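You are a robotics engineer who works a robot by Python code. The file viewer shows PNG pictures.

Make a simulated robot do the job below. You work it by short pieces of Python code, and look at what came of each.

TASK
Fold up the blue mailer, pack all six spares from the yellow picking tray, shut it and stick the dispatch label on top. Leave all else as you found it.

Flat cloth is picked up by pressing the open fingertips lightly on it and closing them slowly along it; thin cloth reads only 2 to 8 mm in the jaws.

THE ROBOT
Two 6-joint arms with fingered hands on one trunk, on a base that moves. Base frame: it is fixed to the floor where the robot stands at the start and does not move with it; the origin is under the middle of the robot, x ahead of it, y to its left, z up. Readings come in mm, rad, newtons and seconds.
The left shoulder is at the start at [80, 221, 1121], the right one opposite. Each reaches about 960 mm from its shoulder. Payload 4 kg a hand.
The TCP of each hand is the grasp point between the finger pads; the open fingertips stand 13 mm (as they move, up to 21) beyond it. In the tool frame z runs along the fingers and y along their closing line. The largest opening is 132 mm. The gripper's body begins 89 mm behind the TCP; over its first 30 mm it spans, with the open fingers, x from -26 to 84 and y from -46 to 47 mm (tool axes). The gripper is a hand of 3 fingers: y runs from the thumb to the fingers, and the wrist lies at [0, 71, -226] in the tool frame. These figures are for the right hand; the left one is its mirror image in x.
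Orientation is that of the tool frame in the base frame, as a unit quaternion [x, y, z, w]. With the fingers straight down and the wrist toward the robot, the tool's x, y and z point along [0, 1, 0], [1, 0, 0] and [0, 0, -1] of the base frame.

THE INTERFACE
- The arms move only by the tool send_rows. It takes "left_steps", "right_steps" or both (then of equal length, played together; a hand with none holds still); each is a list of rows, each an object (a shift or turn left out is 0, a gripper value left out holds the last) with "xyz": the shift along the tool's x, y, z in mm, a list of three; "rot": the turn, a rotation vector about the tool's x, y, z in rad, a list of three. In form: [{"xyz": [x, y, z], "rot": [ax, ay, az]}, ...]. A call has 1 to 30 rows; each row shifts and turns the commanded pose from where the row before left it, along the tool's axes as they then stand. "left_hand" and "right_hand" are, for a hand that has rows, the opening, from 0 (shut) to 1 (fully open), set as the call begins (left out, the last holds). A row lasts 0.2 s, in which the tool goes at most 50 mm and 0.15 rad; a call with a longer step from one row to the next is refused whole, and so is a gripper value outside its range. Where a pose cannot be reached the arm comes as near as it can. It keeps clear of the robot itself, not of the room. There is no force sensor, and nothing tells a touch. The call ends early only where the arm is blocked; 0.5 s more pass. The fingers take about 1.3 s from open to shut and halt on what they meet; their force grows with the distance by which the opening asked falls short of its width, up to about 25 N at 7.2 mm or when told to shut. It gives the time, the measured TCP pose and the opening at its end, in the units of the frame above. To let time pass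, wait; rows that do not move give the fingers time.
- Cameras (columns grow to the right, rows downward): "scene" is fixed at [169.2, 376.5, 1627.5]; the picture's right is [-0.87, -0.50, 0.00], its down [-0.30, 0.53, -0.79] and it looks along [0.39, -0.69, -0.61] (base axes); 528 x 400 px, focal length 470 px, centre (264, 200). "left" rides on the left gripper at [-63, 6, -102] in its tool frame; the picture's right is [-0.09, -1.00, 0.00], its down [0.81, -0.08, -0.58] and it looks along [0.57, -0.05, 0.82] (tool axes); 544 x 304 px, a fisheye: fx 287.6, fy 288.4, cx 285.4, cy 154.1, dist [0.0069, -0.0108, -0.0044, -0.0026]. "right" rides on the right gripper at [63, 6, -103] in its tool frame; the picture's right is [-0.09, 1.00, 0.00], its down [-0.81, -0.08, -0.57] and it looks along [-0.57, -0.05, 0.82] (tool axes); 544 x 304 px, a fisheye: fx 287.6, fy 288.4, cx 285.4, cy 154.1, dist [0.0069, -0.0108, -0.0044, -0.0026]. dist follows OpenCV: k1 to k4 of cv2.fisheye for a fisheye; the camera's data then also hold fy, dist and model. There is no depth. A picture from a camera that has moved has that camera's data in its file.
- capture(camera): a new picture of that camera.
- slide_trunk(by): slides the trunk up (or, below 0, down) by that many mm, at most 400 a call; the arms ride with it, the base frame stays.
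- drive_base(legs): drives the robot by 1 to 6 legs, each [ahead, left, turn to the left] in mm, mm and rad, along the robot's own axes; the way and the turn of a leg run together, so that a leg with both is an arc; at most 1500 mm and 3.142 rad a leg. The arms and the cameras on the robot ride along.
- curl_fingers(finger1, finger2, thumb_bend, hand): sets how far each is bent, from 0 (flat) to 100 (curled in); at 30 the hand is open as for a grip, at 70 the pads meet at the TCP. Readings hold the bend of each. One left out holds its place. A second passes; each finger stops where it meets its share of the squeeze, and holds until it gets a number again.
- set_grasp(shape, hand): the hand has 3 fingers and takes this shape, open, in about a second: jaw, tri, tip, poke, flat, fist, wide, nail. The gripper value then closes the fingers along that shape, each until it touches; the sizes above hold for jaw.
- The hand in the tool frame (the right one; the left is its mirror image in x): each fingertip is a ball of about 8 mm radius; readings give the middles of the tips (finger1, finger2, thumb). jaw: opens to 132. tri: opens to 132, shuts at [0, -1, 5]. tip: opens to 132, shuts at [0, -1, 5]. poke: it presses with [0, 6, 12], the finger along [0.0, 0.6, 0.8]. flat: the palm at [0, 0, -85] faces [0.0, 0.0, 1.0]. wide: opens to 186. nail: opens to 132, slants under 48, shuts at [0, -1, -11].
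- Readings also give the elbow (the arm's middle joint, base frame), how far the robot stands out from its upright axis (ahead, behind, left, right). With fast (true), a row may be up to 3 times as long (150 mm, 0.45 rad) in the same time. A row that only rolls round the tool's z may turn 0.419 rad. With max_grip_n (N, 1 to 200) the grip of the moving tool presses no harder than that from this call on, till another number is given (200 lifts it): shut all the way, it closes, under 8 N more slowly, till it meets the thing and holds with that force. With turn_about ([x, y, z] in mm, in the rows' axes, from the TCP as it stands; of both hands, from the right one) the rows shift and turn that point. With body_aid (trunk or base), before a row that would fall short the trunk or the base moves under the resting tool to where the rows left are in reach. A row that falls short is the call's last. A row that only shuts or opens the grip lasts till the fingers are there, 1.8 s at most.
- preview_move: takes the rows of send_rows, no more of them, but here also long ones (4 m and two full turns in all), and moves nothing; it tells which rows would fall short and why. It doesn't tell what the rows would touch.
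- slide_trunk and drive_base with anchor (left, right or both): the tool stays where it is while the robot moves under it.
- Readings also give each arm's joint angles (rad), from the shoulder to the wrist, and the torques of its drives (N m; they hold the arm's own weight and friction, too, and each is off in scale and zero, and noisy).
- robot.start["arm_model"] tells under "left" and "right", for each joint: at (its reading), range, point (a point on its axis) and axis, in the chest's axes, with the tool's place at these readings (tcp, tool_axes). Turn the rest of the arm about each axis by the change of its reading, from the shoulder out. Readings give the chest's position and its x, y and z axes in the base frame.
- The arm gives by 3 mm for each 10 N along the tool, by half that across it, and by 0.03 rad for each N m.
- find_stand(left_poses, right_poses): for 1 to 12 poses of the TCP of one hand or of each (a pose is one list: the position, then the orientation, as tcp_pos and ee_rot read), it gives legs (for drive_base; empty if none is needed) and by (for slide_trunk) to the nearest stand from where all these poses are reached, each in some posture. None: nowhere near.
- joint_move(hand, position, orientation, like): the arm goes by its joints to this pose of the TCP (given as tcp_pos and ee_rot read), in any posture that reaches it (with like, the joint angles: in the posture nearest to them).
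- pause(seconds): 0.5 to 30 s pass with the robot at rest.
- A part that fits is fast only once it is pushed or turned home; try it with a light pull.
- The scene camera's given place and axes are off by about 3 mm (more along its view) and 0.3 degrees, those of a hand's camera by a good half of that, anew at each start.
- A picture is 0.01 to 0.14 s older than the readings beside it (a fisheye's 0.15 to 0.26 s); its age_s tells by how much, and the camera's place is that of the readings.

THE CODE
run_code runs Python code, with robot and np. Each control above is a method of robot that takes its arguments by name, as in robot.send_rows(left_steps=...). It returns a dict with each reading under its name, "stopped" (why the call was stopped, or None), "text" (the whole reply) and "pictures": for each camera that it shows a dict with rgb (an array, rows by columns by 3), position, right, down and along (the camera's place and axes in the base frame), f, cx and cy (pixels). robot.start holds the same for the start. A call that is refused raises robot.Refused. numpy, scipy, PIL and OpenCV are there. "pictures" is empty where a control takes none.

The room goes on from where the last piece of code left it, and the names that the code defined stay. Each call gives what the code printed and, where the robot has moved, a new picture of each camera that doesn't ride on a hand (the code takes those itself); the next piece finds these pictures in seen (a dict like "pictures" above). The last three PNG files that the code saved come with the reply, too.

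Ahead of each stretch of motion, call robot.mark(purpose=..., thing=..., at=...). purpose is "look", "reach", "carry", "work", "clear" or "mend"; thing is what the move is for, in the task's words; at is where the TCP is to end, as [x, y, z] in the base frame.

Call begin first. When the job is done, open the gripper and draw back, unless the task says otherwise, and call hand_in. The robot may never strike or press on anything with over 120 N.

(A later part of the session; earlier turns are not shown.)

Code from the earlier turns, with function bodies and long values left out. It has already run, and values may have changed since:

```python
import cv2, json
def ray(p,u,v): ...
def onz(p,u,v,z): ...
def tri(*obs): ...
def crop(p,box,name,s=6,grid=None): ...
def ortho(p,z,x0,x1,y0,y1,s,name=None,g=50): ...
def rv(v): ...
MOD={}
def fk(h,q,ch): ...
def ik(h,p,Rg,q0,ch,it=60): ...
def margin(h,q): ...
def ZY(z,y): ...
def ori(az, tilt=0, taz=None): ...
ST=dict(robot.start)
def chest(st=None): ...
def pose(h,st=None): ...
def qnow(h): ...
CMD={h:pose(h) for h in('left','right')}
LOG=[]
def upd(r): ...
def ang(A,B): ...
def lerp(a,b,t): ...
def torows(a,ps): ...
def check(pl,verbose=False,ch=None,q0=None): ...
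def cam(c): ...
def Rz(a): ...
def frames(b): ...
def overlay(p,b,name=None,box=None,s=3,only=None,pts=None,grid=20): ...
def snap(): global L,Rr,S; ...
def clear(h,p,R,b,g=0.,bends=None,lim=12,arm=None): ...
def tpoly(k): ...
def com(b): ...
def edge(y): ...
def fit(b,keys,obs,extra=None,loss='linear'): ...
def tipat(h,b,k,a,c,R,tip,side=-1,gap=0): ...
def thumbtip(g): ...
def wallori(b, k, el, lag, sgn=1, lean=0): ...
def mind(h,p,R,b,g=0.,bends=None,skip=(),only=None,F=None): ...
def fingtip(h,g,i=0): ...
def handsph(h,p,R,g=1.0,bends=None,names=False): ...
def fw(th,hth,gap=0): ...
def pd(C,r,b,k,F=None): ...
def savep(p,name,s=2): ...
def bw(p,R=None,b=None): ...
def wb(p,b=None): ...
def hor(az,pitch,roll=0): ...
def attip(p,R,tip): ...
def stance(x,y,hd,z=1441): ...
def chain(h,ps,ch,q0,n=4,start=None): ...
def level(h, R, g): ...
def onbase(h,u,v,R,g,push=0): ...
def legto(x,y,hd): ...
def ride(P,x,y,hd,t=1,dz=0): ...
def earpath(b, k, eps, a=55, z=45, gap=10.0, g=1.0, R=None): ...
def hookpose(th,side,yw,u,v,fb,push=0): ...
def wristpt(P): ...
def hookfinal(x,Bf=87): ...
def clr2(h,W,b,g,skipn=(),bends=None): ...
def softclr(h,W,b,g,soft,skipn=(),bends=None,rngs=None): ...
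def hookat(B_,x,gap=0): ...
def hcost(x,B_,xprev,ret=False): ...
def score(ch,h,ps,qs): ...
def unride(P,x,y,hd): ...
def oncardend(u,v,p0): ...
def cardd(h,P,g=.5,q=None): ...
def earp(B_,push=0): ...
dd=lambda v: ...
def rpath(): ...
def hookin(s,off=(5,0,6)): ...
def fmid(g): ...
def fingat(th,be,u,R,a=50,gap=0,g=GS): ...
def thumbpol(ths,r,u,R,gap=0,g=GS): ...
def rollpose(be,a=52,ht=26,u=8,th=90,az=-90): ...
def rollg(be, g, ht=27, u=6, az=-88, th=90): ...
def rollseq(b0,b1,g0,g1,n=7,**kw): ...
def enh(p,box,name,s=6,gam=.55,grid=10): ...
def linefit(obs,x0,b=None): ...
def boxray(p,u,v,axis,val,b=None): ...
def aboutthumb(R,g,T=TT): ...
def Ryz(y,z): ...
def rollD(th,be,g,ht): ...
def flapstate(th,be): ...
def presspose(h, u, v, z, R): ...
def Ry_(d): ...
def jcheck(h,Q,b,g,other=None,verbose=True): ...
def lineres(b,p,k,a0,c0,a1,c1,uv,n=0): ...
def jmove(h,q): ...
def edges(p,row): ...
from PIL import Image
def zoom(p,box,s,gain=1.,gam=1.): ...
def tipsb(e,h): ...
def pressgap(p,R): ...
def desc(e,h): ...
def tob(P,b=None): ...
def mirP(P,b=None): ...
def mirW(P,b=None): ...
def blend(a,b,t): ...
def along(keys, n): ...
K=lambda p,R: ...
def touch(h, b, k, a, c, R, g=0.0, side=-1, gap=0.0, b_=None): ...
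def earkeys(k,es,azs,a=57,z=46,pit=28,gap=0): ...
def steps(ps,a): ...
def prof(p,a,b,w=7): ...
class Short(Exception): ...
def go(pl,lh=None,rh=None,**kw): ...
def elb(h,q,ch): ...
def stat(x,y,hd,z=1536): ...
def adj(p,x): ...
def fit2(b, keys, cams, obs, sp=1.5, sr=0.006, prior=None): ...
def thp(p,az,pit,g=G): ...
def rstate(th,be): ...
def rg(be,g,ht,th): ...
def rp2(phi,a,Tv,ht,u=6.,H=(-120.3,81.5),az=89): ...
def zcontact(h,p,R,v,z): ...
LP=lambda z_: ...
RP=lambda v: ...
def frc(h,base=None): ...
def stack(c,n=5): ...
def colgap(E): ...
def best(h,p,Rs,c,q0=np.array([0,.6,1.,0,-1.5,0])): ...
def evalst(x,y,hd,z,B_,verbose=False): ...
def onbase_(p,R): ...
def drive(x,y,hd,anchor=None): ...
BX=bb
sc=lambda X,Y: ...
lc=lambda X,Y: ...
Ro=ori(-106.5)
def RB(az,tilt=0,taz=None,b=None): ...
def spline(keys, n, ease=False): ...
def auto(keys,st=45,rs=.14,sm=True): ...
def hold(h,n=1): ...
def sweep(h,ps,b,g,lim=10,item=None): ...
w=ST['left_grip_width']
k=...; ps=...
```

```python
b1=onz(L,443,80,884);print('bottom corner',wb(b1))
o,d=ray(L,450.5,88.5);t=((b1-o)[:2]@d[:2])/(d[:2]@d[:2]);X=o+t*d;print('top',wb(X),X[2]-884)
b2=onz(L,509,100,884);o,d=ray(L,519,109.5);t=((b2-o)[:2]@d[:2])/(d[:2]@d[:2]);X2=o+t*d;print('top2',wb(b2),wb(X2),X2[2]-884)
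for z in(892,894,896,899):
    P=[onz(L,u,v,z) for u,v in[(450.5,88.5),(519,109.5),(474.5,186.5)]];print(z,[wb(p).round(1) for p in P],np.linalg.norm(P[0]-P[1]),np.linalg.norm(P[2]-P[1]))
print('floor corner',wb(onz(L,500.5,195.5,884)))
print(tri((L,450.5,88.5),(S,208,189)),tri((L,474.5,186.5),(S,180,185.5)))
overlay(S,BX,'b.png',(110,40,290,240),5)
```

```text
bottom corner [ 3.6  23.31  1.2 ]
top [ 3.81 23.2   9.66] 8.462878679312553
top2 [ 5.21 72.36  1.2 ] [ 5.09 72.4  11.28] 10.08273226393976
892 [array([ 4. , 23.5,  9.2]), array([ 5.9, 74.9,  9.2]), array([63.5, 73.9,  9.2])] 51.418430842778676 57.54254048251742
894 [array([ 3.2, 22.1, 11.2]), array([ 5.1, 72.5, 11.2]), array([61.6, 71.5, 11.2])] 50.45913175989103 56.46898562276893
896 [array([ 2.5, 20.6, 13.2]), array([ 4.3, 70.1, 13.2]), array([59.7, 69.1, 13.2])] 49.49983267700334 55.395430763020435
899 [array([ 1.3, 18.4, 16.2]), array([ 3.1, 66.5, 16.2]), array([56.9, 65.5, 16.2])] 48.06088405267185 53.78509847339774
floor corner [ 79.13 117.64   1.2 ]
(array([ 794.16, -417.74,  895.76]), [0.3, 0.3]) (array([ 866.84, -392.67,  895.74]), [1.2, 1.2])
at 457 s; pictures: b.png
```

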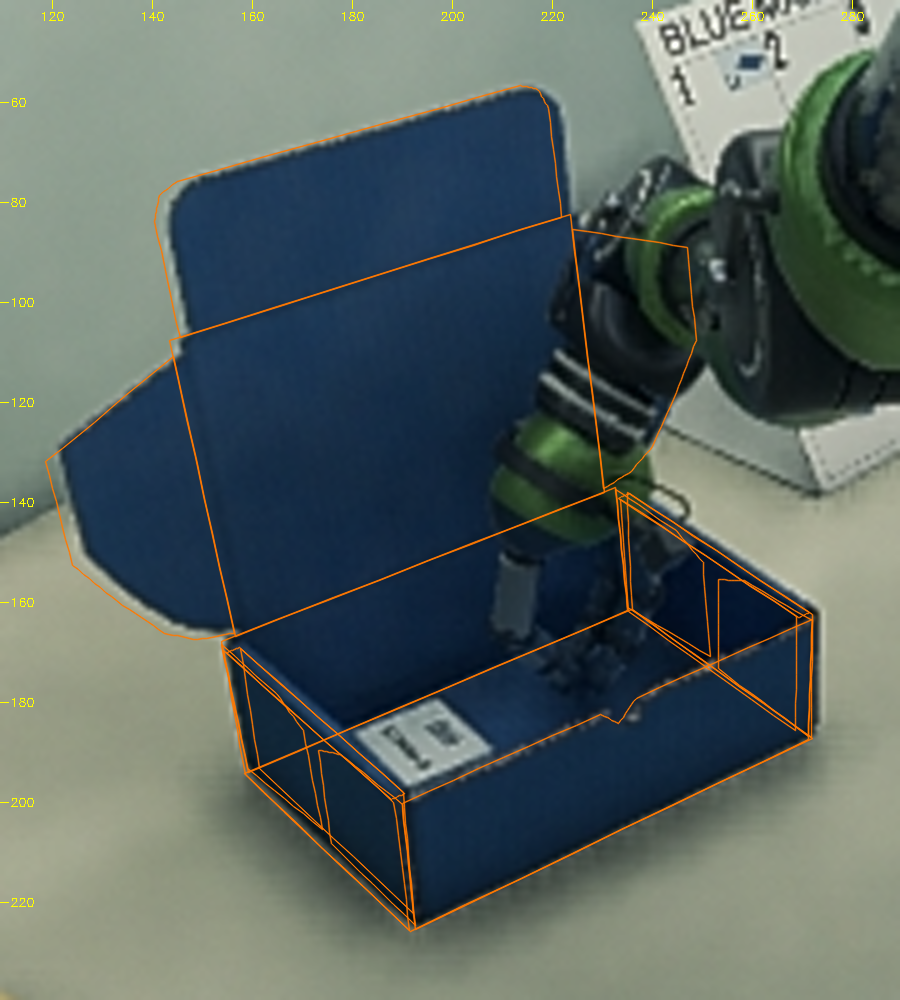

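```python
print(MOD['left']['rng'])
def bestn(h,p,R,c,q7):
    sh=c[0]+c[1]@np.array([80,221 if h=='left' else -221,0]);aa=np.arctan2(p[1]-sh[1],p[0]-sh[0])-np.arctan2(c[1][1,0],c[1][0,0])
    q,e=ik(h,np.array(p,float),R,np.array([aa*(1 if h=='left' else -1),.5,1.,0,-1.4,q7]),c);return q,e,min(margin(h,q),q[2]-.15),colgap(elb(h,q,c))
for nm,c in(('now',chest()),('far',stance(305,-350,-36,1536)),('far2',stance(300,-330,-20,1536))):
    print(nm)
    for k,xy,azs in(('bear',(841,-104),(-160,-170,-180,165)),('gask',(980,7),(-81,-171)),('gear',(1044,-104),(-150,-160,165)),('ring',(1132,-113),(-90,-150,-160,150)),('red',(1103,-9),(-120,150))):
        for az in azs:
            q,e,m,cg=bestn('left',[*xy,897],ori(az),c,np.sign(az)*2.);print('  ',k,az,q.round(2),'err %.0f m %.2f col %.0f'%(e,m,cg))
    for az,p_,t in((-90,[10,-40,25],4),(-90,[0,50,125],4),(-90,[0,-40,110],4),(-90,[-35,45,20],4),(90,[10,-40,25],4)):
        q,e,m,cg=bestn('left',bw(p_),RB(az,t,0),c,np.sign(az)*1.5);print('   box',az,p_,q.round(2),'err %.0f m %.2f col %.0f'%(e,m,cg))
```

```text
[[-1.87  1.87]
 [-1.15  2.16]
 [ 0.03  2.57]
 [-2.86  2.86]
 [-2.01  2.01]
 [-3.    3.  ]]
now
   bear -160 [ 0.24  0.12  1.43 -0.26 -0.9  -2.72] err 0 m 0.28 col 178
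   bear -170 [ 0.27  0.11  1.44 -0.1  -0.86 -2.98] err 0 m 0.02 col 176
   bear -180 [ 0.3   0.11  1.44  0.07 -0.86 -3.  ] err 78 m 0.00 col 178
   bear 165 [ 0.34  0.12  1.43  0.31 -0.91  2.64] err 0 m 0.36 col 181
   gask -81 [ 0.33  0.79  0.43 -0.68 -1.32 -1.34] err 49 m 0.28 col 389
   gask -171 [ 0.45  0.67  0.58  0.1  -0.56 -3.  ] err 89 m 0.00 col 362
   gear -150 [ 0.22  0.89  0.2  -0.56 -0.53 -2.25] err 51 m 0.05 col 406
   gear -160 [ 0.23  0.78  0.43 -0.27 -0.57 -2.67] err 39 m 0.28 col 382
   gear 165 [ 0.3   0.78  0.43  0.28 -0.57  2.64] err 40 m 0.28 col 385
   ring -90 [ 0.16  0.98  0.2  -0.64 -1.23 -1.31] err 168 m 0.05 col 420
   ring -150 [ 0.2   0.95  0.2  -0.41 -0.54 -2.4 ] err 127 m 0.05 col 416
   ring -160 [ 0.22  0.94  0.2  -0.27 -0.47 -2.66] err 119 m 0.05 col 416
   ring 150 [ 0.3   0.95  0.2   0.46 -0.57  2.31] err 130 m 0.05 col 421
   red -120 [ 0.31  0.95  0.2  -0.64 -0.77 -1.88] err 124 m 0.05 col 421
   red 150 [ 0.45  0.94  0.2   0.57 -0.65  2.09] err 118 m 0.05 col 424
   box -90 [10, -40, 25] [-0.59  0.54  0.84 -0.65 -1.64 -1.07] err 0 m 0.36 col 256
   box -90 [0, 50, 125] [-0.43  0.37  1.4  -0.72 -1.85 -1.45] err 0 m 0.15 col 225
   box -90 [0, -40, 110] [-0.59  0.47  1.22 -0.69 -1.89 -1.26] err 0 m 0.12 col 235
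   box -90 [-35, 45, 20] [-0.46  0.29  1.22 -0.68 -1.67 -1.25] err 0 m 0.34 col 198
   box 90 [10, -40, 25] [-0.33  0.38  1.1   0.7  -1.33  1.6 ] err 0 m 0.67 col 236
far
   bear -160 [ 0.94 -0.23  1.79 -0.03 -0.87 -3.  ] err 30 m 0.00 col 55
   bear -170 [ 0.99 -0.22  1.79  0.15 -0.89 -3.  ] err 118 m 0.00 col 61
   bear -180 [ 1.03 -0.18  1.78  0.31 -0.97 -3.  ] err 199 m 0.00 col 72
   bear 165 [ 1.08 -0.19  1.76  0.5  -1.06  2.3 ] err 0 m 0.70 col 70
   gask -81 [ 0.93  0.42  1.01 -0.71 -1.37 -1.59] err 0 m 0.64 col 282
   gask -171 [ 1.11  0.28  1.25  0.27 -0.87 -3.  ] err 179 m 0.00 col 230
   gear -150 [ 0.79  0.33  1.14 -0.32 -0.83 -2.65] err 0 m 0.36 col 256
   gear -160 [ 0.81  0.32  1.16 -0.15 -0.79 -2.91] err 0 m 0.09 col 252
   gear 165 [ 0.9   0.34  1.12  0.43 -0.89  2.43] err 0 m 0.57 col 259
   ring -90 [ 0.68  0.79  0.43 -0.7  -1.26 -1.41] err 44 m 0.28 col 392
   ring -150 [ 0.75  0.7   0.52 -0.45 -0.61 -2.45] err 0 m 0.37 col 370
   ring -160 [ 0.77  0.67  0.57 -0.25 -0.57 -2.77] err 0 m 0.23 col 363
   ring 150 [ 0.87  0.87  0.18  0.78 -0.67  1.84] err 3 m 0.03 col 408
   red -120 [ 0.88  0.84  0.24 -0.78 -0.71 -1.84] err 1 m 0.09 col 402
   red 150 [ 1.05  1.02  0.03  0.92 -0.68  1.54] err 8 m -0.12 col 430
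   box -90 [10, -40, 25] [-0.29  0.05  1.53 -0.65 -1.88 -1.11] err 0 m 0.13 col 141
   box -90 [0, 50, 125] [-0.09 -0.06  1.95 -0.75 -1.99 -1.48] err 0 m 0.02 col 113
   box -90 [0, -40, 110] [-0.31  0.04  1.8  -0.72 -2.01 -1.27] err 30 m 0.00 col 136
   box -90 [-35, 45, 20] [-0.14 -0.16  1.74 -0.68 -1.79 -1.23] err 0 m 0.22 col 86
   box 90 [10, -40, 25] [ 0.06 -0.09  1.69  0.68 -1.42  1.7 ] err 0 m 0.59 col 105
far2
   bear -160 [ 0.42 -0.14  1.71 -0.23 -0.91 -2.78] err 0 m 0.22 col 87
   bear -170 [ 0.46 -0.14  1.71 -0.06 -0.88 -3.  ] err 16 m 0.00 col 85
   bear -180 [ 0.49 -0.13  1.71  0.12 -0.89 -3.  ] err 103 m 0.00 col 89
   bear 165 [ 0.55 -0.13  1.7   0.35 -0.96  2.57] err 0 m 0.43 col 91
   gask -81 [ 0.51  0.54  0.8  -0.71 -1.4  -1.43] err 0 m 0.61 col 326
   gask -171 [ 0.66  0.32  1.17  0.13 -0.8  -3.  ] err 110 m 0.00 col 253
   gear -150 [ 0.37  0.48  0.91 -0.44 -0.81 -2.43] err 0 m 0.58 col 304
   gear -160 [ 0.39  0.46  0.94 -0.29 -0.75 -2.69] err 0 m 0.31 col 298
   gear 165 [ 0.47  0.47  0.93  0.35 -0.77  2.58] err 0 m 0.42 col 302
   ring -90 [ 0.3   0.82  0.43 -0.64 -1.34 -1.36] err 87 m 0.28 col 394
   ring -150 [ 0.35  0.89  0.2  -0.57 -0.53 -2.24] err 46 m 0.05 col 410
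   ring -160 [ 0.37  0.77  0.43 -0.28 -0.56 -2.66] err 34 m 0.28 col 385
   ring 150 [ 0.47  0.89  0.2   0.64 -0.59  2.09] err 49 m 0.05 col 414
   red -120 [ 0.48  0.78  0.43 -0.65 -0.86 -1.91] err 39 m 0.28 col 389
   red 150 [ 0.64  0.74  0.49  0.6  -0.82  2.04] err 33 m 0.34 col 382
   box -90 [10, -40, 25] [-0.58  0.29  1.22 -0.63 -1.83 -1.06] err 0 m 0.18 col 190
   box -90 [0, 50, 125] [-0.41  0.16  1.7  -0.74 -1.99 -1.42] err 0 m 0.02 col 164
   box -90 [0, -40, 110] [-0.59  0.26  1.52 -0.69 -2.01 -1.22] err 12 m 0.00 col 180
   box -90 [-35, 45, 20] [-0.46  0.06  1.51 -0.67 -1.8  -1.19] err 0 m 0.21 col 137
   box 90 [10, -40, 25] [-0.29  0.13  1.45  0.67 -1.35  1.74] err 0 m 0.66 col 162
at 457 s; pictures: none, as the robot has not moved
```

```python
from scipy.interpolate import PchipInterpolator as PC
def smooth(keys,st=45,rs=.14,n=None):
    # keys: (x,y,z,az,tiltx,tilty) tilt vector in deg (direction the fingers lean); pchip in between
    K=np.array(keys,float)
    def P(k): return (k[:3],ori(k[3],np.hypot(k[4],k[5]),np.degrees(np.arctan2(k[5],k[4]))))
    d=np.r_[0,np.cumsum([max(np.linalg.norm(b[:3]-a[:3])/st,np.radians(np.linalg.norm(b[3:]-a[3:]))/rs,1e-3) for a,b in zip(K,K[1:])])]
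    f=PC(d,K);t=np.linspace(0,d[-1],600);Q=[P(k) for k in f(t)]
    s=np.r_[0,np.cumsum([max(np.linalg.norm(b[0]-a[0])/st,ang(a[1],b[1])/rs,1e-9) for a,b in zip(Q,Q[1:])])]
    n=n or int(np.ceil(s[-1]));return [P(f(np.interp(s[-1]*(i+1)/n,s,t))) for i in range(n)]
def keyof(pR,near=0):
    p,R=pR;z=R[:,2];tl=np.arccos(np.clip(-z[2],-1,1));b=np.arctan2(z[1],z[0]);R0=rv(-tl*np.array([np.sin(b),-np.cos(b),0]))@R
    az=np.degrees(np.arctan2(R0[1,1],R0[0,1]));az=(az-near+180)%360-180+near
    return [*p,az,np.degrees(tl)*np.cos(b),np.degrees(tl)*np.sin(b)]
def kb(p,az,t=0,tv=0):
    y=np.radians(BX['yaw']);return [*bw(p),az+BX['yaw'],t*np.cos(y)-tv*np.sin(y),t*np.sin(y)+tv*np.cos(y)]
k=[keyof(CMD['left'],-100),kb([24,-42,105],-88,8),kb([-20,20,140],-45,24),[790,-290,1035,5,30,-8],[815,-190,1020,85,10,-2],[836,-108,985,160,0,0],[839,-102,955,168,0,0]]
ps=smooth(k,45,.19);print(len(ps),steps(ps,CMD['left']));check({'left':ps},True);sweep('left',ps,BX,.5,lim=15)
```

```text
29 (np.float64(43.5), np.float64(0.183))
left 0 [ 795. -490.  946.] [-0.58  0.57  0.91 -0.66 -1.71 -1.11] 0.0
left 1 [ 791. -484.  989.] [-0.59  0.5   1.15 -0.69 -1.83 -1.17] 0.0
left 2 [ 784. -467. 1006.] [-0.58  0.41  1.33 -0.68 -1.92 -1.05] 0.0
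left 3 [ 779. -450. 1013.] [-0.56  0.36  1.44 -0.64 -1.98 -0.91] 0.0
left 4 [ 775. -434. 1018.] [-0.53  0.31  1.52 -0.58 -2.01 -0.76] 10.9
left 5 [ 773. -417. 1022.] [-0.5   0.27  1.6  -0.51 -2.01 -0.61] 28.1
left 6 [ 773. -399. 1025.] [-0.45  0.24  1.66 -0.42 -2.01 -0.45] 43.8
left 7 [ 774. -381. 1028.] [-0.4   0.21  1.71 -0.32 -2.01 -0.3 ] 54.1
left 8 [ 777. -362. 1030.] [-0.34  0.18  1.76 -0.21 -2.01 -0.15] 58.3
left 9 [ 780. -343. 1032.] [-0.28  0.16  1.8  -0.1  -2.01 -0.01] 56.8
left 10 [ 783. -325. 1034.] [-0.21  0.13  1.83  0.01 -2.01  0.13] 50.4
left 11 [ 786. -308. 1035.] [-0.14  0.11  1.86  0.13 -2.01  0.27] 40.2
left 12 [ 790. -292. 1035.] [-0.07  0.09  1.87  0.24 -2.01  0.4 ] 27.5
left 13 [ 793. -277. 1035.] [-0.01  0.09  1.88  0.36 -2.01  0.54] 15.7
left 14 [ 796. -263. 1034.] [ 0.05  0.09  1.86  0.46 -2.01  0.68] 7.5
left 15 [ 799. -250. 1032.] [ 0.1   0.1   1.84  0.55 -2.01  0.82] 0.0
left 16 [ 802. -237. 1030.] [ 0.15  0.12  1.81  0.63 -1.98  0.97] 0.0
left 17 [ 806. -225. 1028.] [ 0.19  0.13  1.79  0.68 -1.95  1.13] 0.0
left 18 [ 809. -214. 1025.] [ 0.22  0.15  1.76  0.72 -1.9   1.28] 0.0
left 19 [ 812. -202. 1023.] [ 0.25  0.15  1.74  0.75 -1.84  1.42] 0.0
left 20 [ 815. -190. 1020.] [ 0.28  0.15  1.73  0.75 -1.77  1.56] 0.0
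left 21 [ 818. -178. 1017.] [ 0.3   0.15  1.73  0.75 -1.69  1.69] 0.0
left 22 [ 821. -165. 1015.] [ 0.32  0.14  1.73  0.72 -1.61  1.83] 0.0
left 23 [ 823. -153. 1012.] [ 0.34  0.14  1.73  0.68 -1.53  1.97] 0.0
left 24 [ 826. -141. 1008.] [ 0.35  0.13  1.73  0.62 -1.45  2.12] 0.0
left 25 [ 829. -130. 1003.] [ 0.35  0.13  1.73  0.54 -1.37  2.27] 0.0
left 26 [ 832. -119.  996.] [ 0.35  0.12  1.72  0.45 -1.29  2.43] 0.0
left 27 [ 835. -110.  987.] [ 0.35  0.11  1.7   0.35 -1.2   2.6 ] 0.0
left 28 [ 839. -102.  955.] [ 0.34  0.11  1.62  0.24 -1.06  2.76] 0.0
left rows 29 margin 0.00 err 58.3 jump 0.29 |q6|min 1.06 elbow zmin 1165 q [ 0.34  0.11  1.62  0.24 -1.06  2.76]
0 [ 29. -46.  63.] ['SR:f1m 11i', 'IR:f1m 11o'] 0.0
4 [ -9.  -1. 135.] [] 10.9
5 [-17.  14. 139.] [] 28.1
6 [-24.  31. 142.] [] 43.8
7 [-29.  49. 145.] [] 54.1
8 [-34.  67. 147.] [] 58.3
9 [-37.  85. 149.] [] 56.8
10 [-41. 103. 151.] [] 50.4
11 [-44. 121. 152.] [] 40.2
12 [-47. 137. 152.] [] 27.5
13 [-49. 152. 152.] [] 15.7
14 [-51. 166. 151.] [] 7.5
at 457 s; pictures: none, as the robot has not moved
```

```python
k=[keyof(CMD['left'],-100),kb([28,-42,100],-88,10),kb([10,10,135],-45,34),[820,-290,1025,5,40,-8],[830,-190,1015,85,16,-2],[837,-108,985,160,0,0],[839,-102,955,168,0,0]]
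ps=smooth(k,45,.2);print(len(ps),steps(ps,CMD['left']));check({'left':ps});sweep('left',ps,BX,.5,lim=15)
print(robot.preview_move(left_steps=torows(CMD['left'],ps))['text'][:600])
```

```text
27 (np.float64(45.0), np.float64(0.2))
left rows 27 margin 0.07 err 0.0 jump 0.31 |q6|min 1.06 elbow zmin 1163 q [ 0.34  0.11  1.62  0.24 -1.06  2.76]
0 [ 30. -46.  65.] ['SR:f1m 11o', 'IR:f1m 11o'] 0.0
every row is in reach
left fingertips at the last pose, as now bent (base frame): [[835.0, -89.0, 946.0], [830.0, -113.0, 947.0], [844.0, -104.0, 948.0]]
at 457 s; pictures: scene
```

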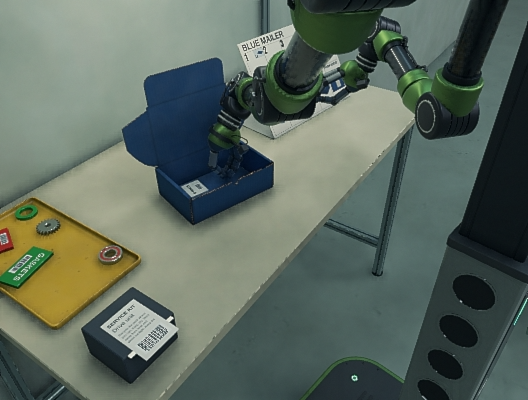

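```python
robot.mark(purpose='reach',thing='bearing',at=[840,-102,899])
go({'left':ps},lh=.5,fast=True)
snap();Image.fromarray(zoom(L,(0,0,544,304),2)).save('l.png')
ims=[ortho(L,901,760,920,-170,-30,4,g=20),ortho(S,901,760,920,-170,-30,4,g=20)]
Image.fromarray(np.hstack(ims)).save('o.png')
```

```text
left tcp [ 837.9 -102.6  951.3] dev [-1.1 -0.6 -3.7] rotdev [-0.009, -0.002, -0.0] grip 65.6 q [ 0.34  0.1   1.62  0.26 -1.05  2.76]
at 463 s; pictures: scene, l.png, o.png
```

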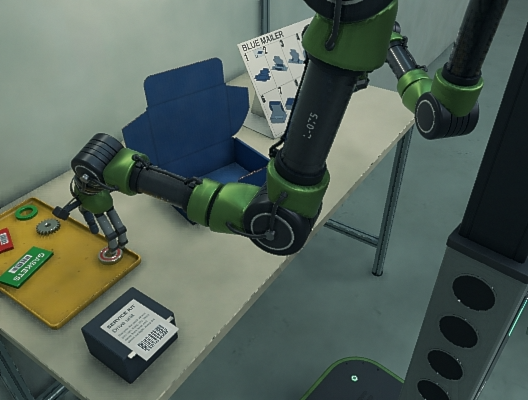

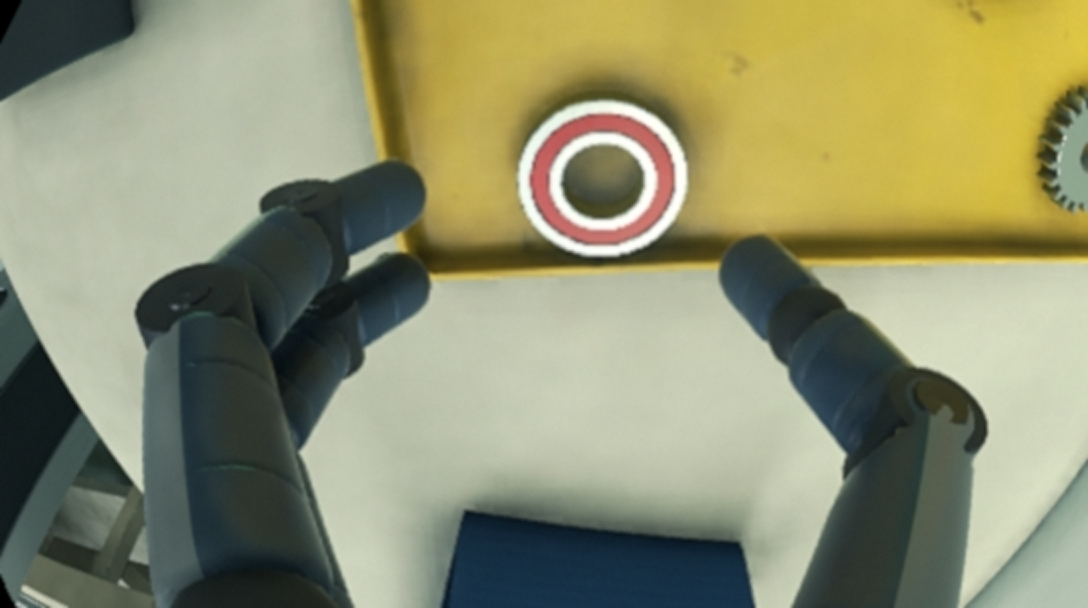

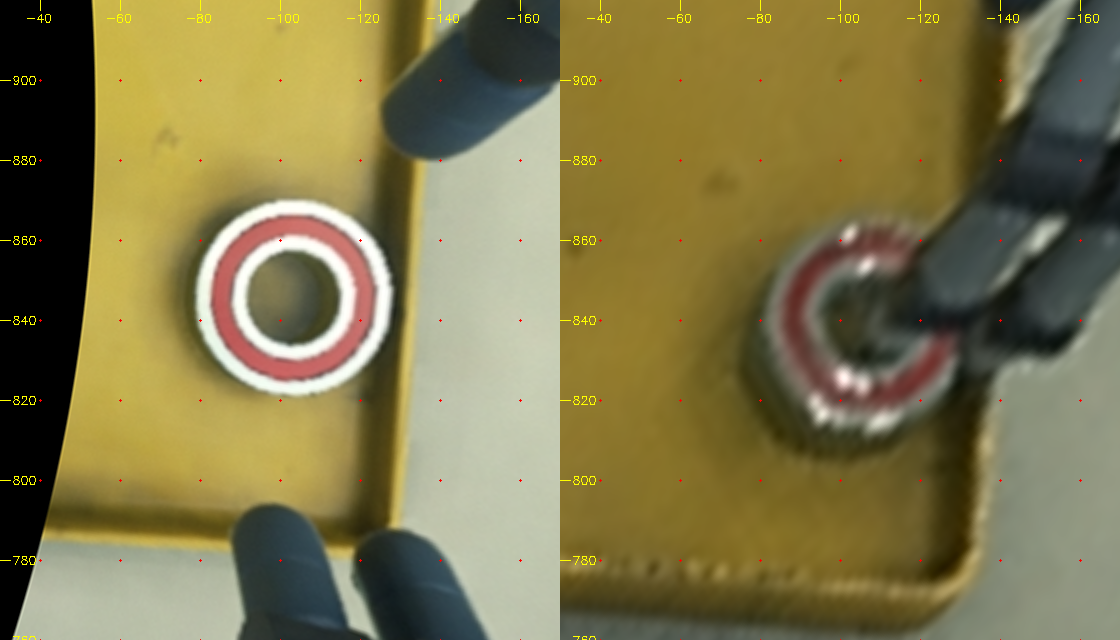

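```python
Rb=ori(168)
ps=[(np.array(p,float),Rb) for p in([843,-102.5,932],[845.5,-102.5,915],[845.5,-102.5,905],[845.5,-102.5,901])]
go({'left':ps},lh=.46)
print(ST['left_fingertips'],ST['left_joint torques'],LOG[-2]['left_joint torques'])
snap();Image.fromarray(np.vstack([zoom(L,(0,0,544,304),2),cv2.resize(zoom(S,(20,190,201,300),6),(1088,660))])).save('l.png')
```

```text
left tcp [ 845.5 -103.3  898.2] dev [ 0.  -0.8 -2.8] rotdev [-0.006, -0.002, -0.003] grip 60.9 q [ 0.34  0.13  1.43  0.28 -0.9   2.71]
[[-12.6, 38.1, 4.4], [12.0, 37.8, 5.3], [-0.1, -39.2, 3.6]] [-0.54, 9.87, 0.65, 6.9, 0.21, 0.44, 0.11] [-0.04, 10.31, 0.87, 7.83, 0.03, 0.57, 0.02]
at 465 s; pictures: scene, l.png
```

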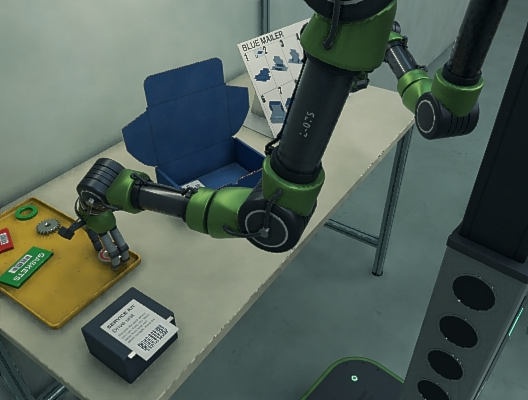

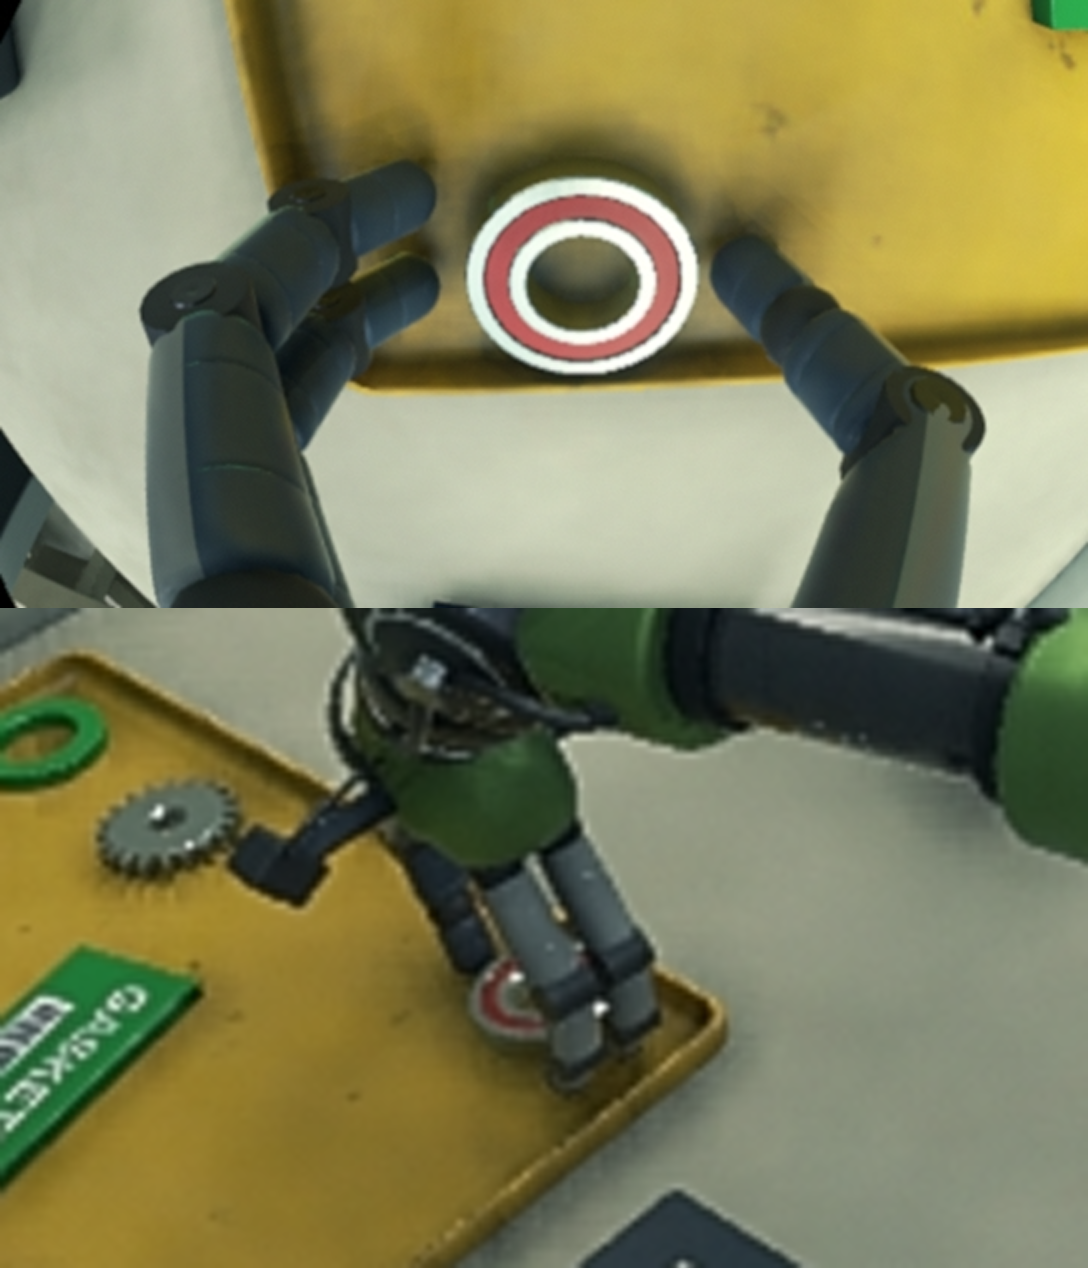

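```python
go(hold('left'),lh=0,max_grip_n=10);print(ST['left_fingertips'])
robot.mark(purpose='carry',thing='bearing',at=bw([-36,44,17]).round().tolist())
p=CMD['left'][0];go({'left':[(p+[0,0,8],Rb),(p+[0,1,18],Rb),(p+[0,1,30],Rb)]});print(ST['left_fingertips'])
L=cam('left');Image.fromarray(zoom(L,(150,40,450,240),4)).save('l.png')
```

```text
left tcp [ 845.1 -103.4  898.3] dev [-0.4 -0.9 -2.7] rotdev [-0.006, -0.002, -0.003] grip 47.2 q [ 0.34  0.13  1.43  0.28 -0.9   2.71]
[[-12.3, 26.7, 5.3], [12.5, 30.2, 5.7], [-0.8, -35.5, 4.6]]
left tcp [ 844.  -101.3  928.3] dev [-1.5  0.2 -2.7] rotdev [-0.009, -0.002, -0.003] grip 44.2 q [ 0.34  0.12  1.53  0.27 -0.98  2.74]
[[-11.3, 25.2, 4.8], [11.9, 30.1, 4.6], [0.0, -32.1, 3.7]]
at 468 s; pictures: scene, l.png
```

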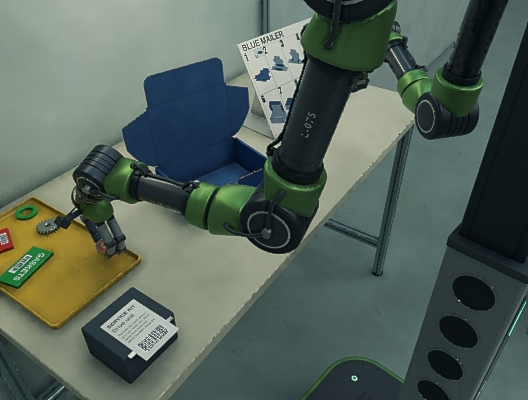

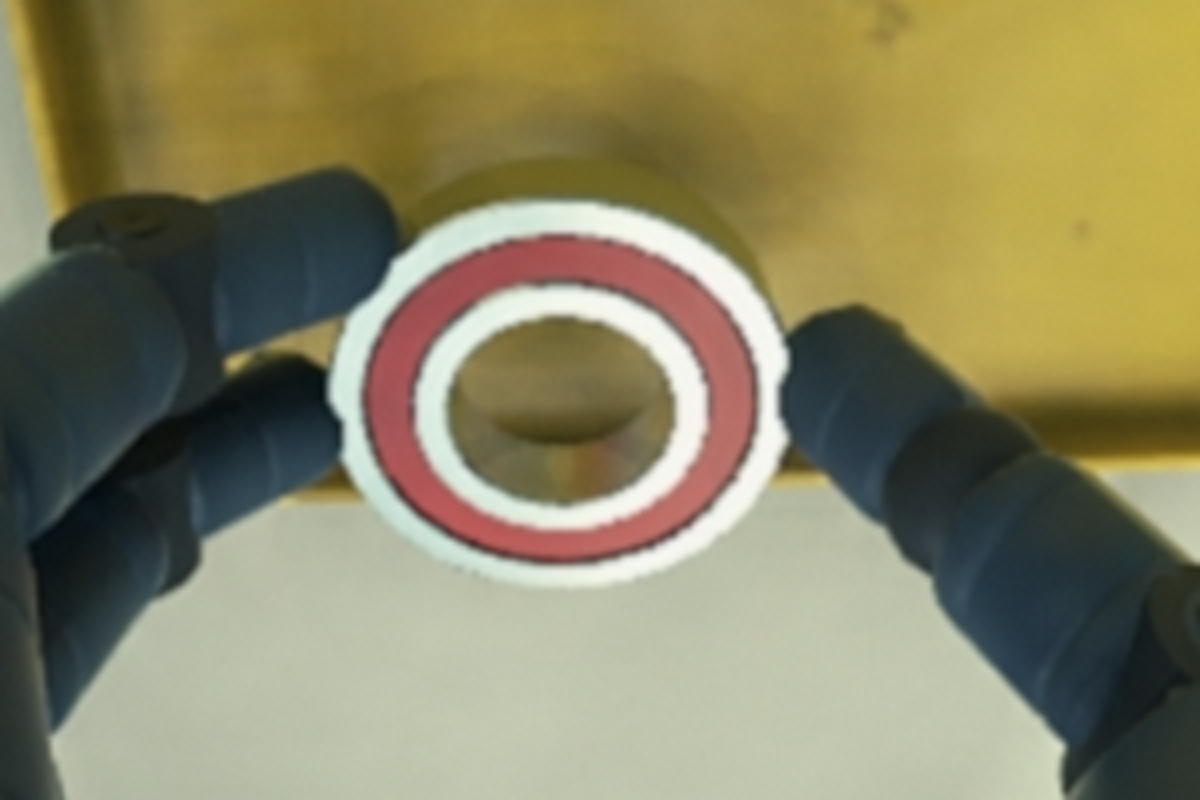

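```python
def toolray(p,u,v,z,h='left'):
    P,R=pose(h);o,d=ray(p,u,v);o=(o-P)@R;d=d@R;return o+d*(z-o[2])/d[2]
def circ(P):
    P=np.array(P)[:,:2];A=np.c_[2*P,np.ones(len(P))];s=np.linalg.lstsq(A,(P**2).sum(1),rcond=None)[0];return s[:2].round(1),round(2*np.sqrt(s[2]+s[0]**2+s[1]**2),1)
px=lambda a,b,x0=150,y0=40,s=4:(x0+a/s-.5,y0+b/s-.5)
top=[px(*a) for a in[(560,198),(450,220),(329,385),(400,530),(560,588),(720,532),(788,350),(700,238)]]
bot=[px(*a) for a in[(560,156),(470,173),(420,208),(660,175),(730,232)]]
ht=[px(*a) for a in[(562,315),(447,408),(562,504),(677,410)]];hb=[px(*a) for a in[(470,395),(510,433),(565,443),(620,430),(662,398)]]
for z in(-6,-3,0,3):print('top',z,circ([toolray(L,u,v,z) for u,v in top]),circ([toolray(L,u,v,z) for u,v in ht]))
for z in(6,9,12,15):print('bot',z,circ([toolray(L,u,v,z) for u,v in bot]),circ([toolray(L,u,v,z) for u,v in hb]))
```

```text
top -6 (array([-2.2, -0.4]), np.float64(44.9)) (array([-2.1, -0.5]), np.float64(22.1))
top -3 (array([-0.3, -0.6]), np.float64(46.4)) (array([-0.1, -0.7]), np.float64(22.8))
top 0 (array([ 1.6, -0.9]), np.float64(47.8)) (array([ 1.8, -1. ]), np.float64(23.5))
top 3 (array([ 3.5, -1.1]), np.float64(49.2)) (array([ 3.7, -1.2]), np.float64(24.2))
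bot 6 (array([-2.9, -0.6]), np.float64(42.8)) (array([-2.4, -1.1]), np.float64(23.8))
bot 9 (array([-1.2, -0.9]), np.float64(44.0)) (array([-0.7, -1.3]), np.float64(24.5))
bot 12 (array([ 0.5, -1.1]), np.float64(45.2)) (array([ 1. , -1.5]), np.float64(25.1))
bot 15 (array([ 2.2, -1.3]), np.float64(46.5)) (array([ 2.7, -1.8]), np.float64(25.8))
at 468 s; pictures: none, as the robot has not moved
```

```python
L0=L;upd(robot.pause(seconds=1.5));L=cam('left');print(ST['left_grip_width'],ST['left_fingertips'])
a=zoom(L0,(210,70,370,200),6);b=zoom(L,(210,70,370,200),6)
Image.fromarray(np.vstack([np.hstack([a,b])[::1,::1]])).save('l.png')
g0=L0['rgb'][85:192,228:352].astype(float).mean(2);g1=L['rgb'][85:192,228:352].astype(float).mean(2);print(cv2.phaseCorrelate(g0,g1))
for g_ in(g0,g1):
    m=g_>175;yy,xx=np.nonzero(m);print(xx.mean(),yy.mean(),xx.std(),yy.std())
```

```text
44.2 [[-11.3, 25.2, 4.8], [11.9, 30.1, 4.6], [0.0, -32.1, 3.7]]
((0.4880449490819032, -0.02145398774865015), 0.9763096210322132)
63.14706456017164 67.11449190559782 36.258335370165774 31.806624468868904
63.79587066614725 67.12738605375925 36.3136524491697 31.743637005901743
at 469 s; pictures: scene, l.png
```

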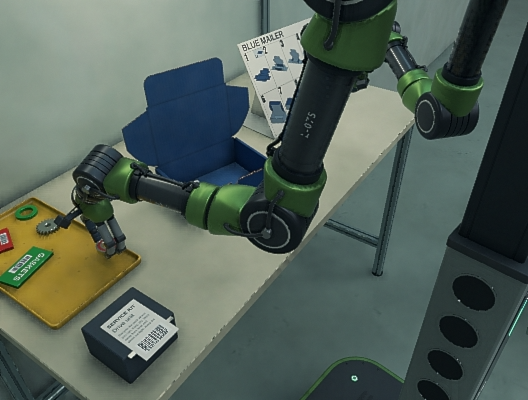

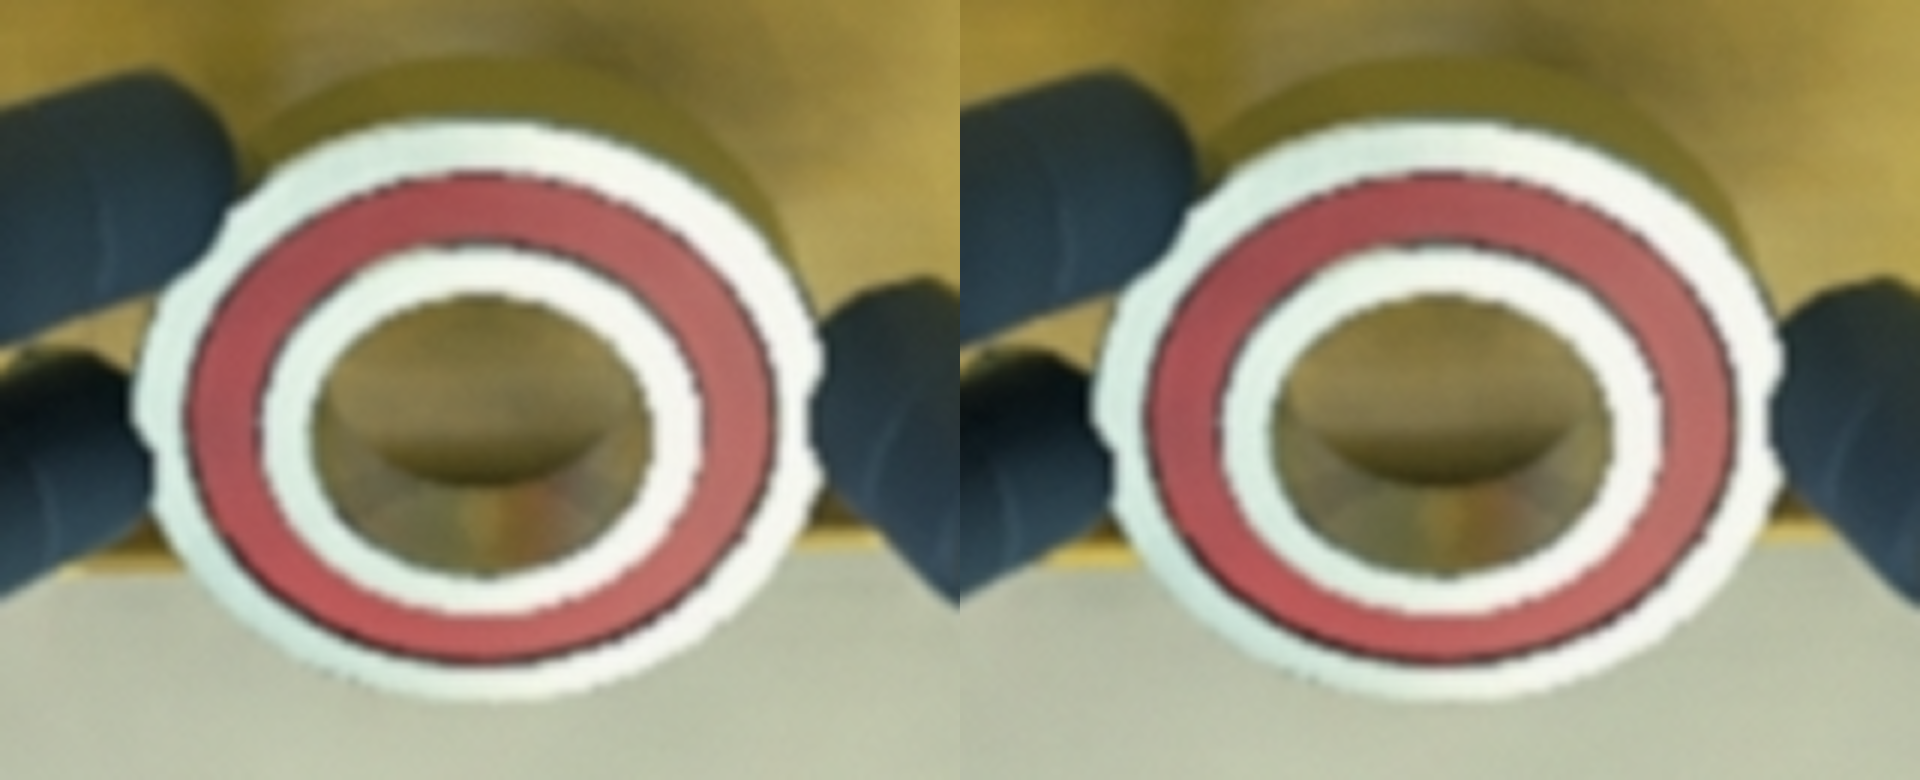

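```python
k=[keyof(CMD['left'],150),[840,-112,985,160,0,0],[812,-220,1015,120,2,0],kb([-32,120,128],105,2),kb([-30,55,105],96,0),kb([-29,45,55],95,0),kb([-29,45,30],95,0)]
ps=smooth(k,36,.13)+[(bw([-29,45,23]),RB(95)),(bw([-29,45,20]),RB(95))];print(len(ps),steps(ps,CMD['left']));check({'left':ps});sweep('left',ps,BX,.4,lim=15)
print([wb(p).round().tolist() for p,R in ps])
go({'left':ps});print(ST['left_fingertips'],wb(pose('left')[0]))
L=cam('left');Image.fromarray(zoom(L,(0,0,544,304),2)).save('l.png')
```

```text
18 (np.float64(35.8), np.float64(0.129))
left rows 18 margin 0.30 err 0.0 jump 0.13 |q6|min 1.11 elbow zmin 1167 q [-0.17  0.27  1.25  0.7  -1.46  1.61]
15 [-29.  45.  30.] ['SL:f1p 10i', 'IL:f1p 10o'] 0.0
16 [-29.  45.  23.] ['base:f1tip 9i', 'SL:f1p 12i', 'IL:f1p 11o', 'table:f1tip 11'] 0.0
17 [-29.  45.  20.] ['base:f1tip 6i', 'SL:f1p 13i', 'IL:f1p 11o', 'table:f1tip 8'] 0.0
[[-64.0, 329.0, 84.0], [-65.0, 317.0, 107.0], [-63.0, 299.0, 117.0], [-61.0, 278.0, 124.0], [-58.0, 255.0, 128.0], [-55.0, 233.0, 131.0], [-52.0, 212.0, 132.0], [-48.0, 195.0, 132.0], [-45.0, 179.0, 132.0], [-41.0, 163.0, 131.0], [-36.0, 144.0, 130.0], [-32.0, 117.0, 128.0], [-30.0, 82.0, 120.0], [-30.0, 53.0, 101.0], [-29.0, 46.0, 66.0], [-29.0, 45.0, 30.0], [-29.0, 45.0, 23.0], [-29.0, 45.0, 20.0]]
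left tcp [ 772.2 -386.5  901.2] dev [-0.9 -2.6 -1.6] rotdev [-0.004, -0.001, 0.0] grip 44.1 q [-0.17  0.26  1.26  0.7  -1.46  1.62]
[[-11.3, 25.2, 4.8], [11.9, 30.1, 4.6], [0.0, -32.1, 3.7]] [-28.88  42.3   18.4 ]
at 474 s; pictures: scene, l.png
```

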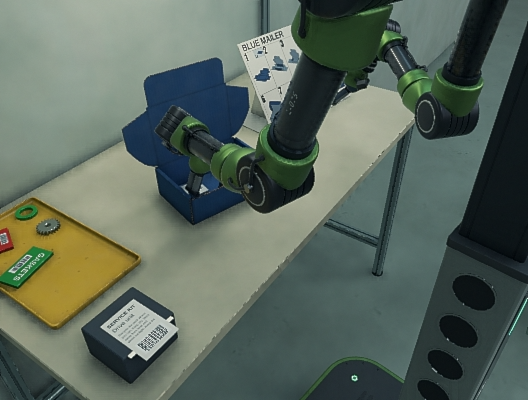

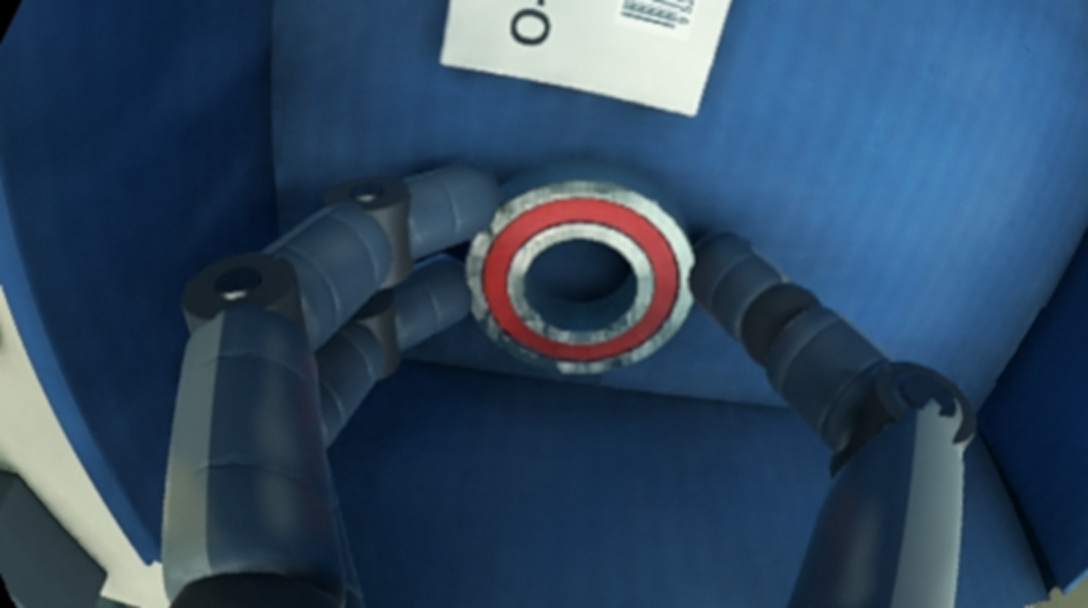

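```python
def flappose(h,b,a=42,c=105,beta=30,gam=0):
    # pinch on dust flap: fingers on the outer face; beta: lean from the crease direction in the flap's plane; gam: lean out of the plane (fingers toward the outer face)
    k='DL' if h=='left' else 'DR';s=-1 if h=='left' else 1;o,Rk=frames(b)[k]
    ea,ec,en=Rk[:,0],Rk[:,1]*s,Rk[:,2]
    z=-(np.cos(np.radians(beta))*ec+np.sin(np.radians(beta))*ea);y=-en;g=np.radians(gam)
    z2=z*np.cos(g)+y*np.sin(g);y2=y*np.cos(g)-z*np.sin(g);R=ZY(z2,y2)
    return o+ea*a+ec*c-z2*5,R
def lidpath(h,b,beta=30,gam=18,a=42,c=105):
    out=[]
    for ph,th in[(0,0),(20,0),(45,0),(70,0),(95,0),(95,12),(95,24),(95,38)]:
        bb=dict(b,DL=ph,DR=ph,lid=th);out.append((flappose(h,bb,a,c,beta,gam),bb))
    return out
def evalid(d,z,beta=30,gam=18,dv=0,dh=0,verbose=False):
    P=bw([-d,dv,0]);c=stance(P[0],P[1],BX['yaw']+dh,z);m=9
    for h in('left','right'):
        s=1 if h=='left' else -1;q=np.array([0,.3,1.3,0,-1.7,0.])
        for (p,R),bb in lidpath(h,BX,beta,gam):
            q,e=ik(h,p,R,q,c);mm=min(margin(h,q),q[2]-.15,colgap(elb(h,q,c))/200,abs(q[4])-.2)-e*.02;m=min(m,mm)
            if verbose:print(h,bb['DL'],bb['lid'],q.round(2),round(e),round(mm,2),'elbow z %.0f'%fk(h,q,c)[2][2][2],clear(h,p,R,bb,.0,lim=8))
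    return m
for gam in(0,18):
  for d in(460,490,520,550,580):print(gam,d,[round(evalid(d,z,30,gam),2) for z in(1440,1490,1536,1580)])
evalid(520,1536,verbose=True)
```

```text
0 460 [np.float64(-6.62), np.float64(-5.96), np.float64(-4.96), np.float64(-3.8)]
0 490 [np.float64(-6.2), np.float64(-5.35), np.float64(-4.26), np.float64(-3.04)]
0 520 [np.float64(-5.59), np.float64(-4.57), np.float64(-3.36), np.float64(-1.98)]
0 550 [np.float64(-4.71), np.float64(-3.47), np.float64(-2.29), np.float64(-23.65)]
0 580 [np.float64(-3.25), np.float64(-2.49), np.float64(-17.09), np.float64(-17.41)]
18 460 [np.float64(-5.02), np.float64(-4.16), np.float64(-3.21), np.float64(-2.26)]
18 490 [np.float64(-4.64), np.float64(-3.76), np.float64(-2.83), np.float64(-1.9)]
18 520 [np.float64(-4.21), np.float64(-3.32), np.float64(-2.4), np.float64(-1.47)]
18 550 [np.float64(-3.72), np.float64(-2.81), np.float64(-1.89), np.float64(-0.95)]
18 580 [np.float64(-3.14), np.float64(-2.21), np.float64(-1.27), np.float64(-0.28)]
left 0 0 [ 0.12  0.51  1.33  0.59 -2.01  0.1 ] 120 -2.4 elbow z 1229 ['DL:f1tip -9o']
left 20 0 [ 0.1   0.36  1.56  0.71 -2.01  0.51] 64 -1.27 elbow z 1199 ['DL:f1tip -9o']
left 45 0 [ 0.02  0.2   1.79  0.68 -1.93  0.96] 0 0.08 elbow z 1177 ['DL:f1tip -9o']
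left 70 0 [-0.12  0.12  1.9   0.5  -1.67  1.41] 0 0.34 elbow z 1169 ['DL:f1tip -9o']
left 95 0 [-0.29  0.14  1.88  0.2  -1.49  1.9 ] 0 0.52 elbow z 1171 ['DL:f2tip -9o']
left 95 12 [-0.35 -0.04  1.99  0.12 -1.22  1.88] 0 0.57 elbow z 1160 ['DL:f1tip -9o']
left 95 24 [-0.41 -0.21  2.01  0.02 -0.87  1.89] 0 0.42 elbow z 1162 ['DL:f1tip -9o']
left 95 38 [-0.49 -0.34  1.92 -0.26 -0.44  2.09] 0 0.24 elbow z 1170 ['DL:f2tip -9o']
right 0 0 [ 0.11  0.51  1.33  0.59 -2.01  0.11] 118 -2.36 elbow z 1228 ['DR:f1tip -9o']
right 20 0 [ 0.09  0.36  1.57  0.71 -2.01  0.52] 61 -1.23 elbow z 1199 ['DR:f1tip -9o']
right 45 0 [ 0.01  0.2   1.79  0.68 -1.92  0.96] 0 0.09 elbow z 1177 ['DR:f1tip -9o']
right 70 0 [-0.13  0.13  1.9   0.5  -1.66  1.42] 0 0.34 elbow z 1169 ['DR:f1tip -9o']
right 95 0 [-0.3   0.15  1.88  0.19 -1.49  1.91] 0 0.52 elbow z 1171 ['DR:f2tip -9o']
right 95 12 [-0.36 -0.04  1.99  0.11 -1.21  1.89] 0 0.57 elbow z 1160 ['DR:f2tip -9o']
right 95 24 [-0.42 -0.2   2.01  0.   -0.87  1.91] 0 0.43 elbow z 1161 ['DR:f2tip -9o']
right 95 38 [-0.51 -0.33  1.91 -0.29 -0.44  2.13] 0 0.24 elbow z 1169 ['DR:f2tip -9o']
at 474 s; pictures: none, as the robot has not moved
```

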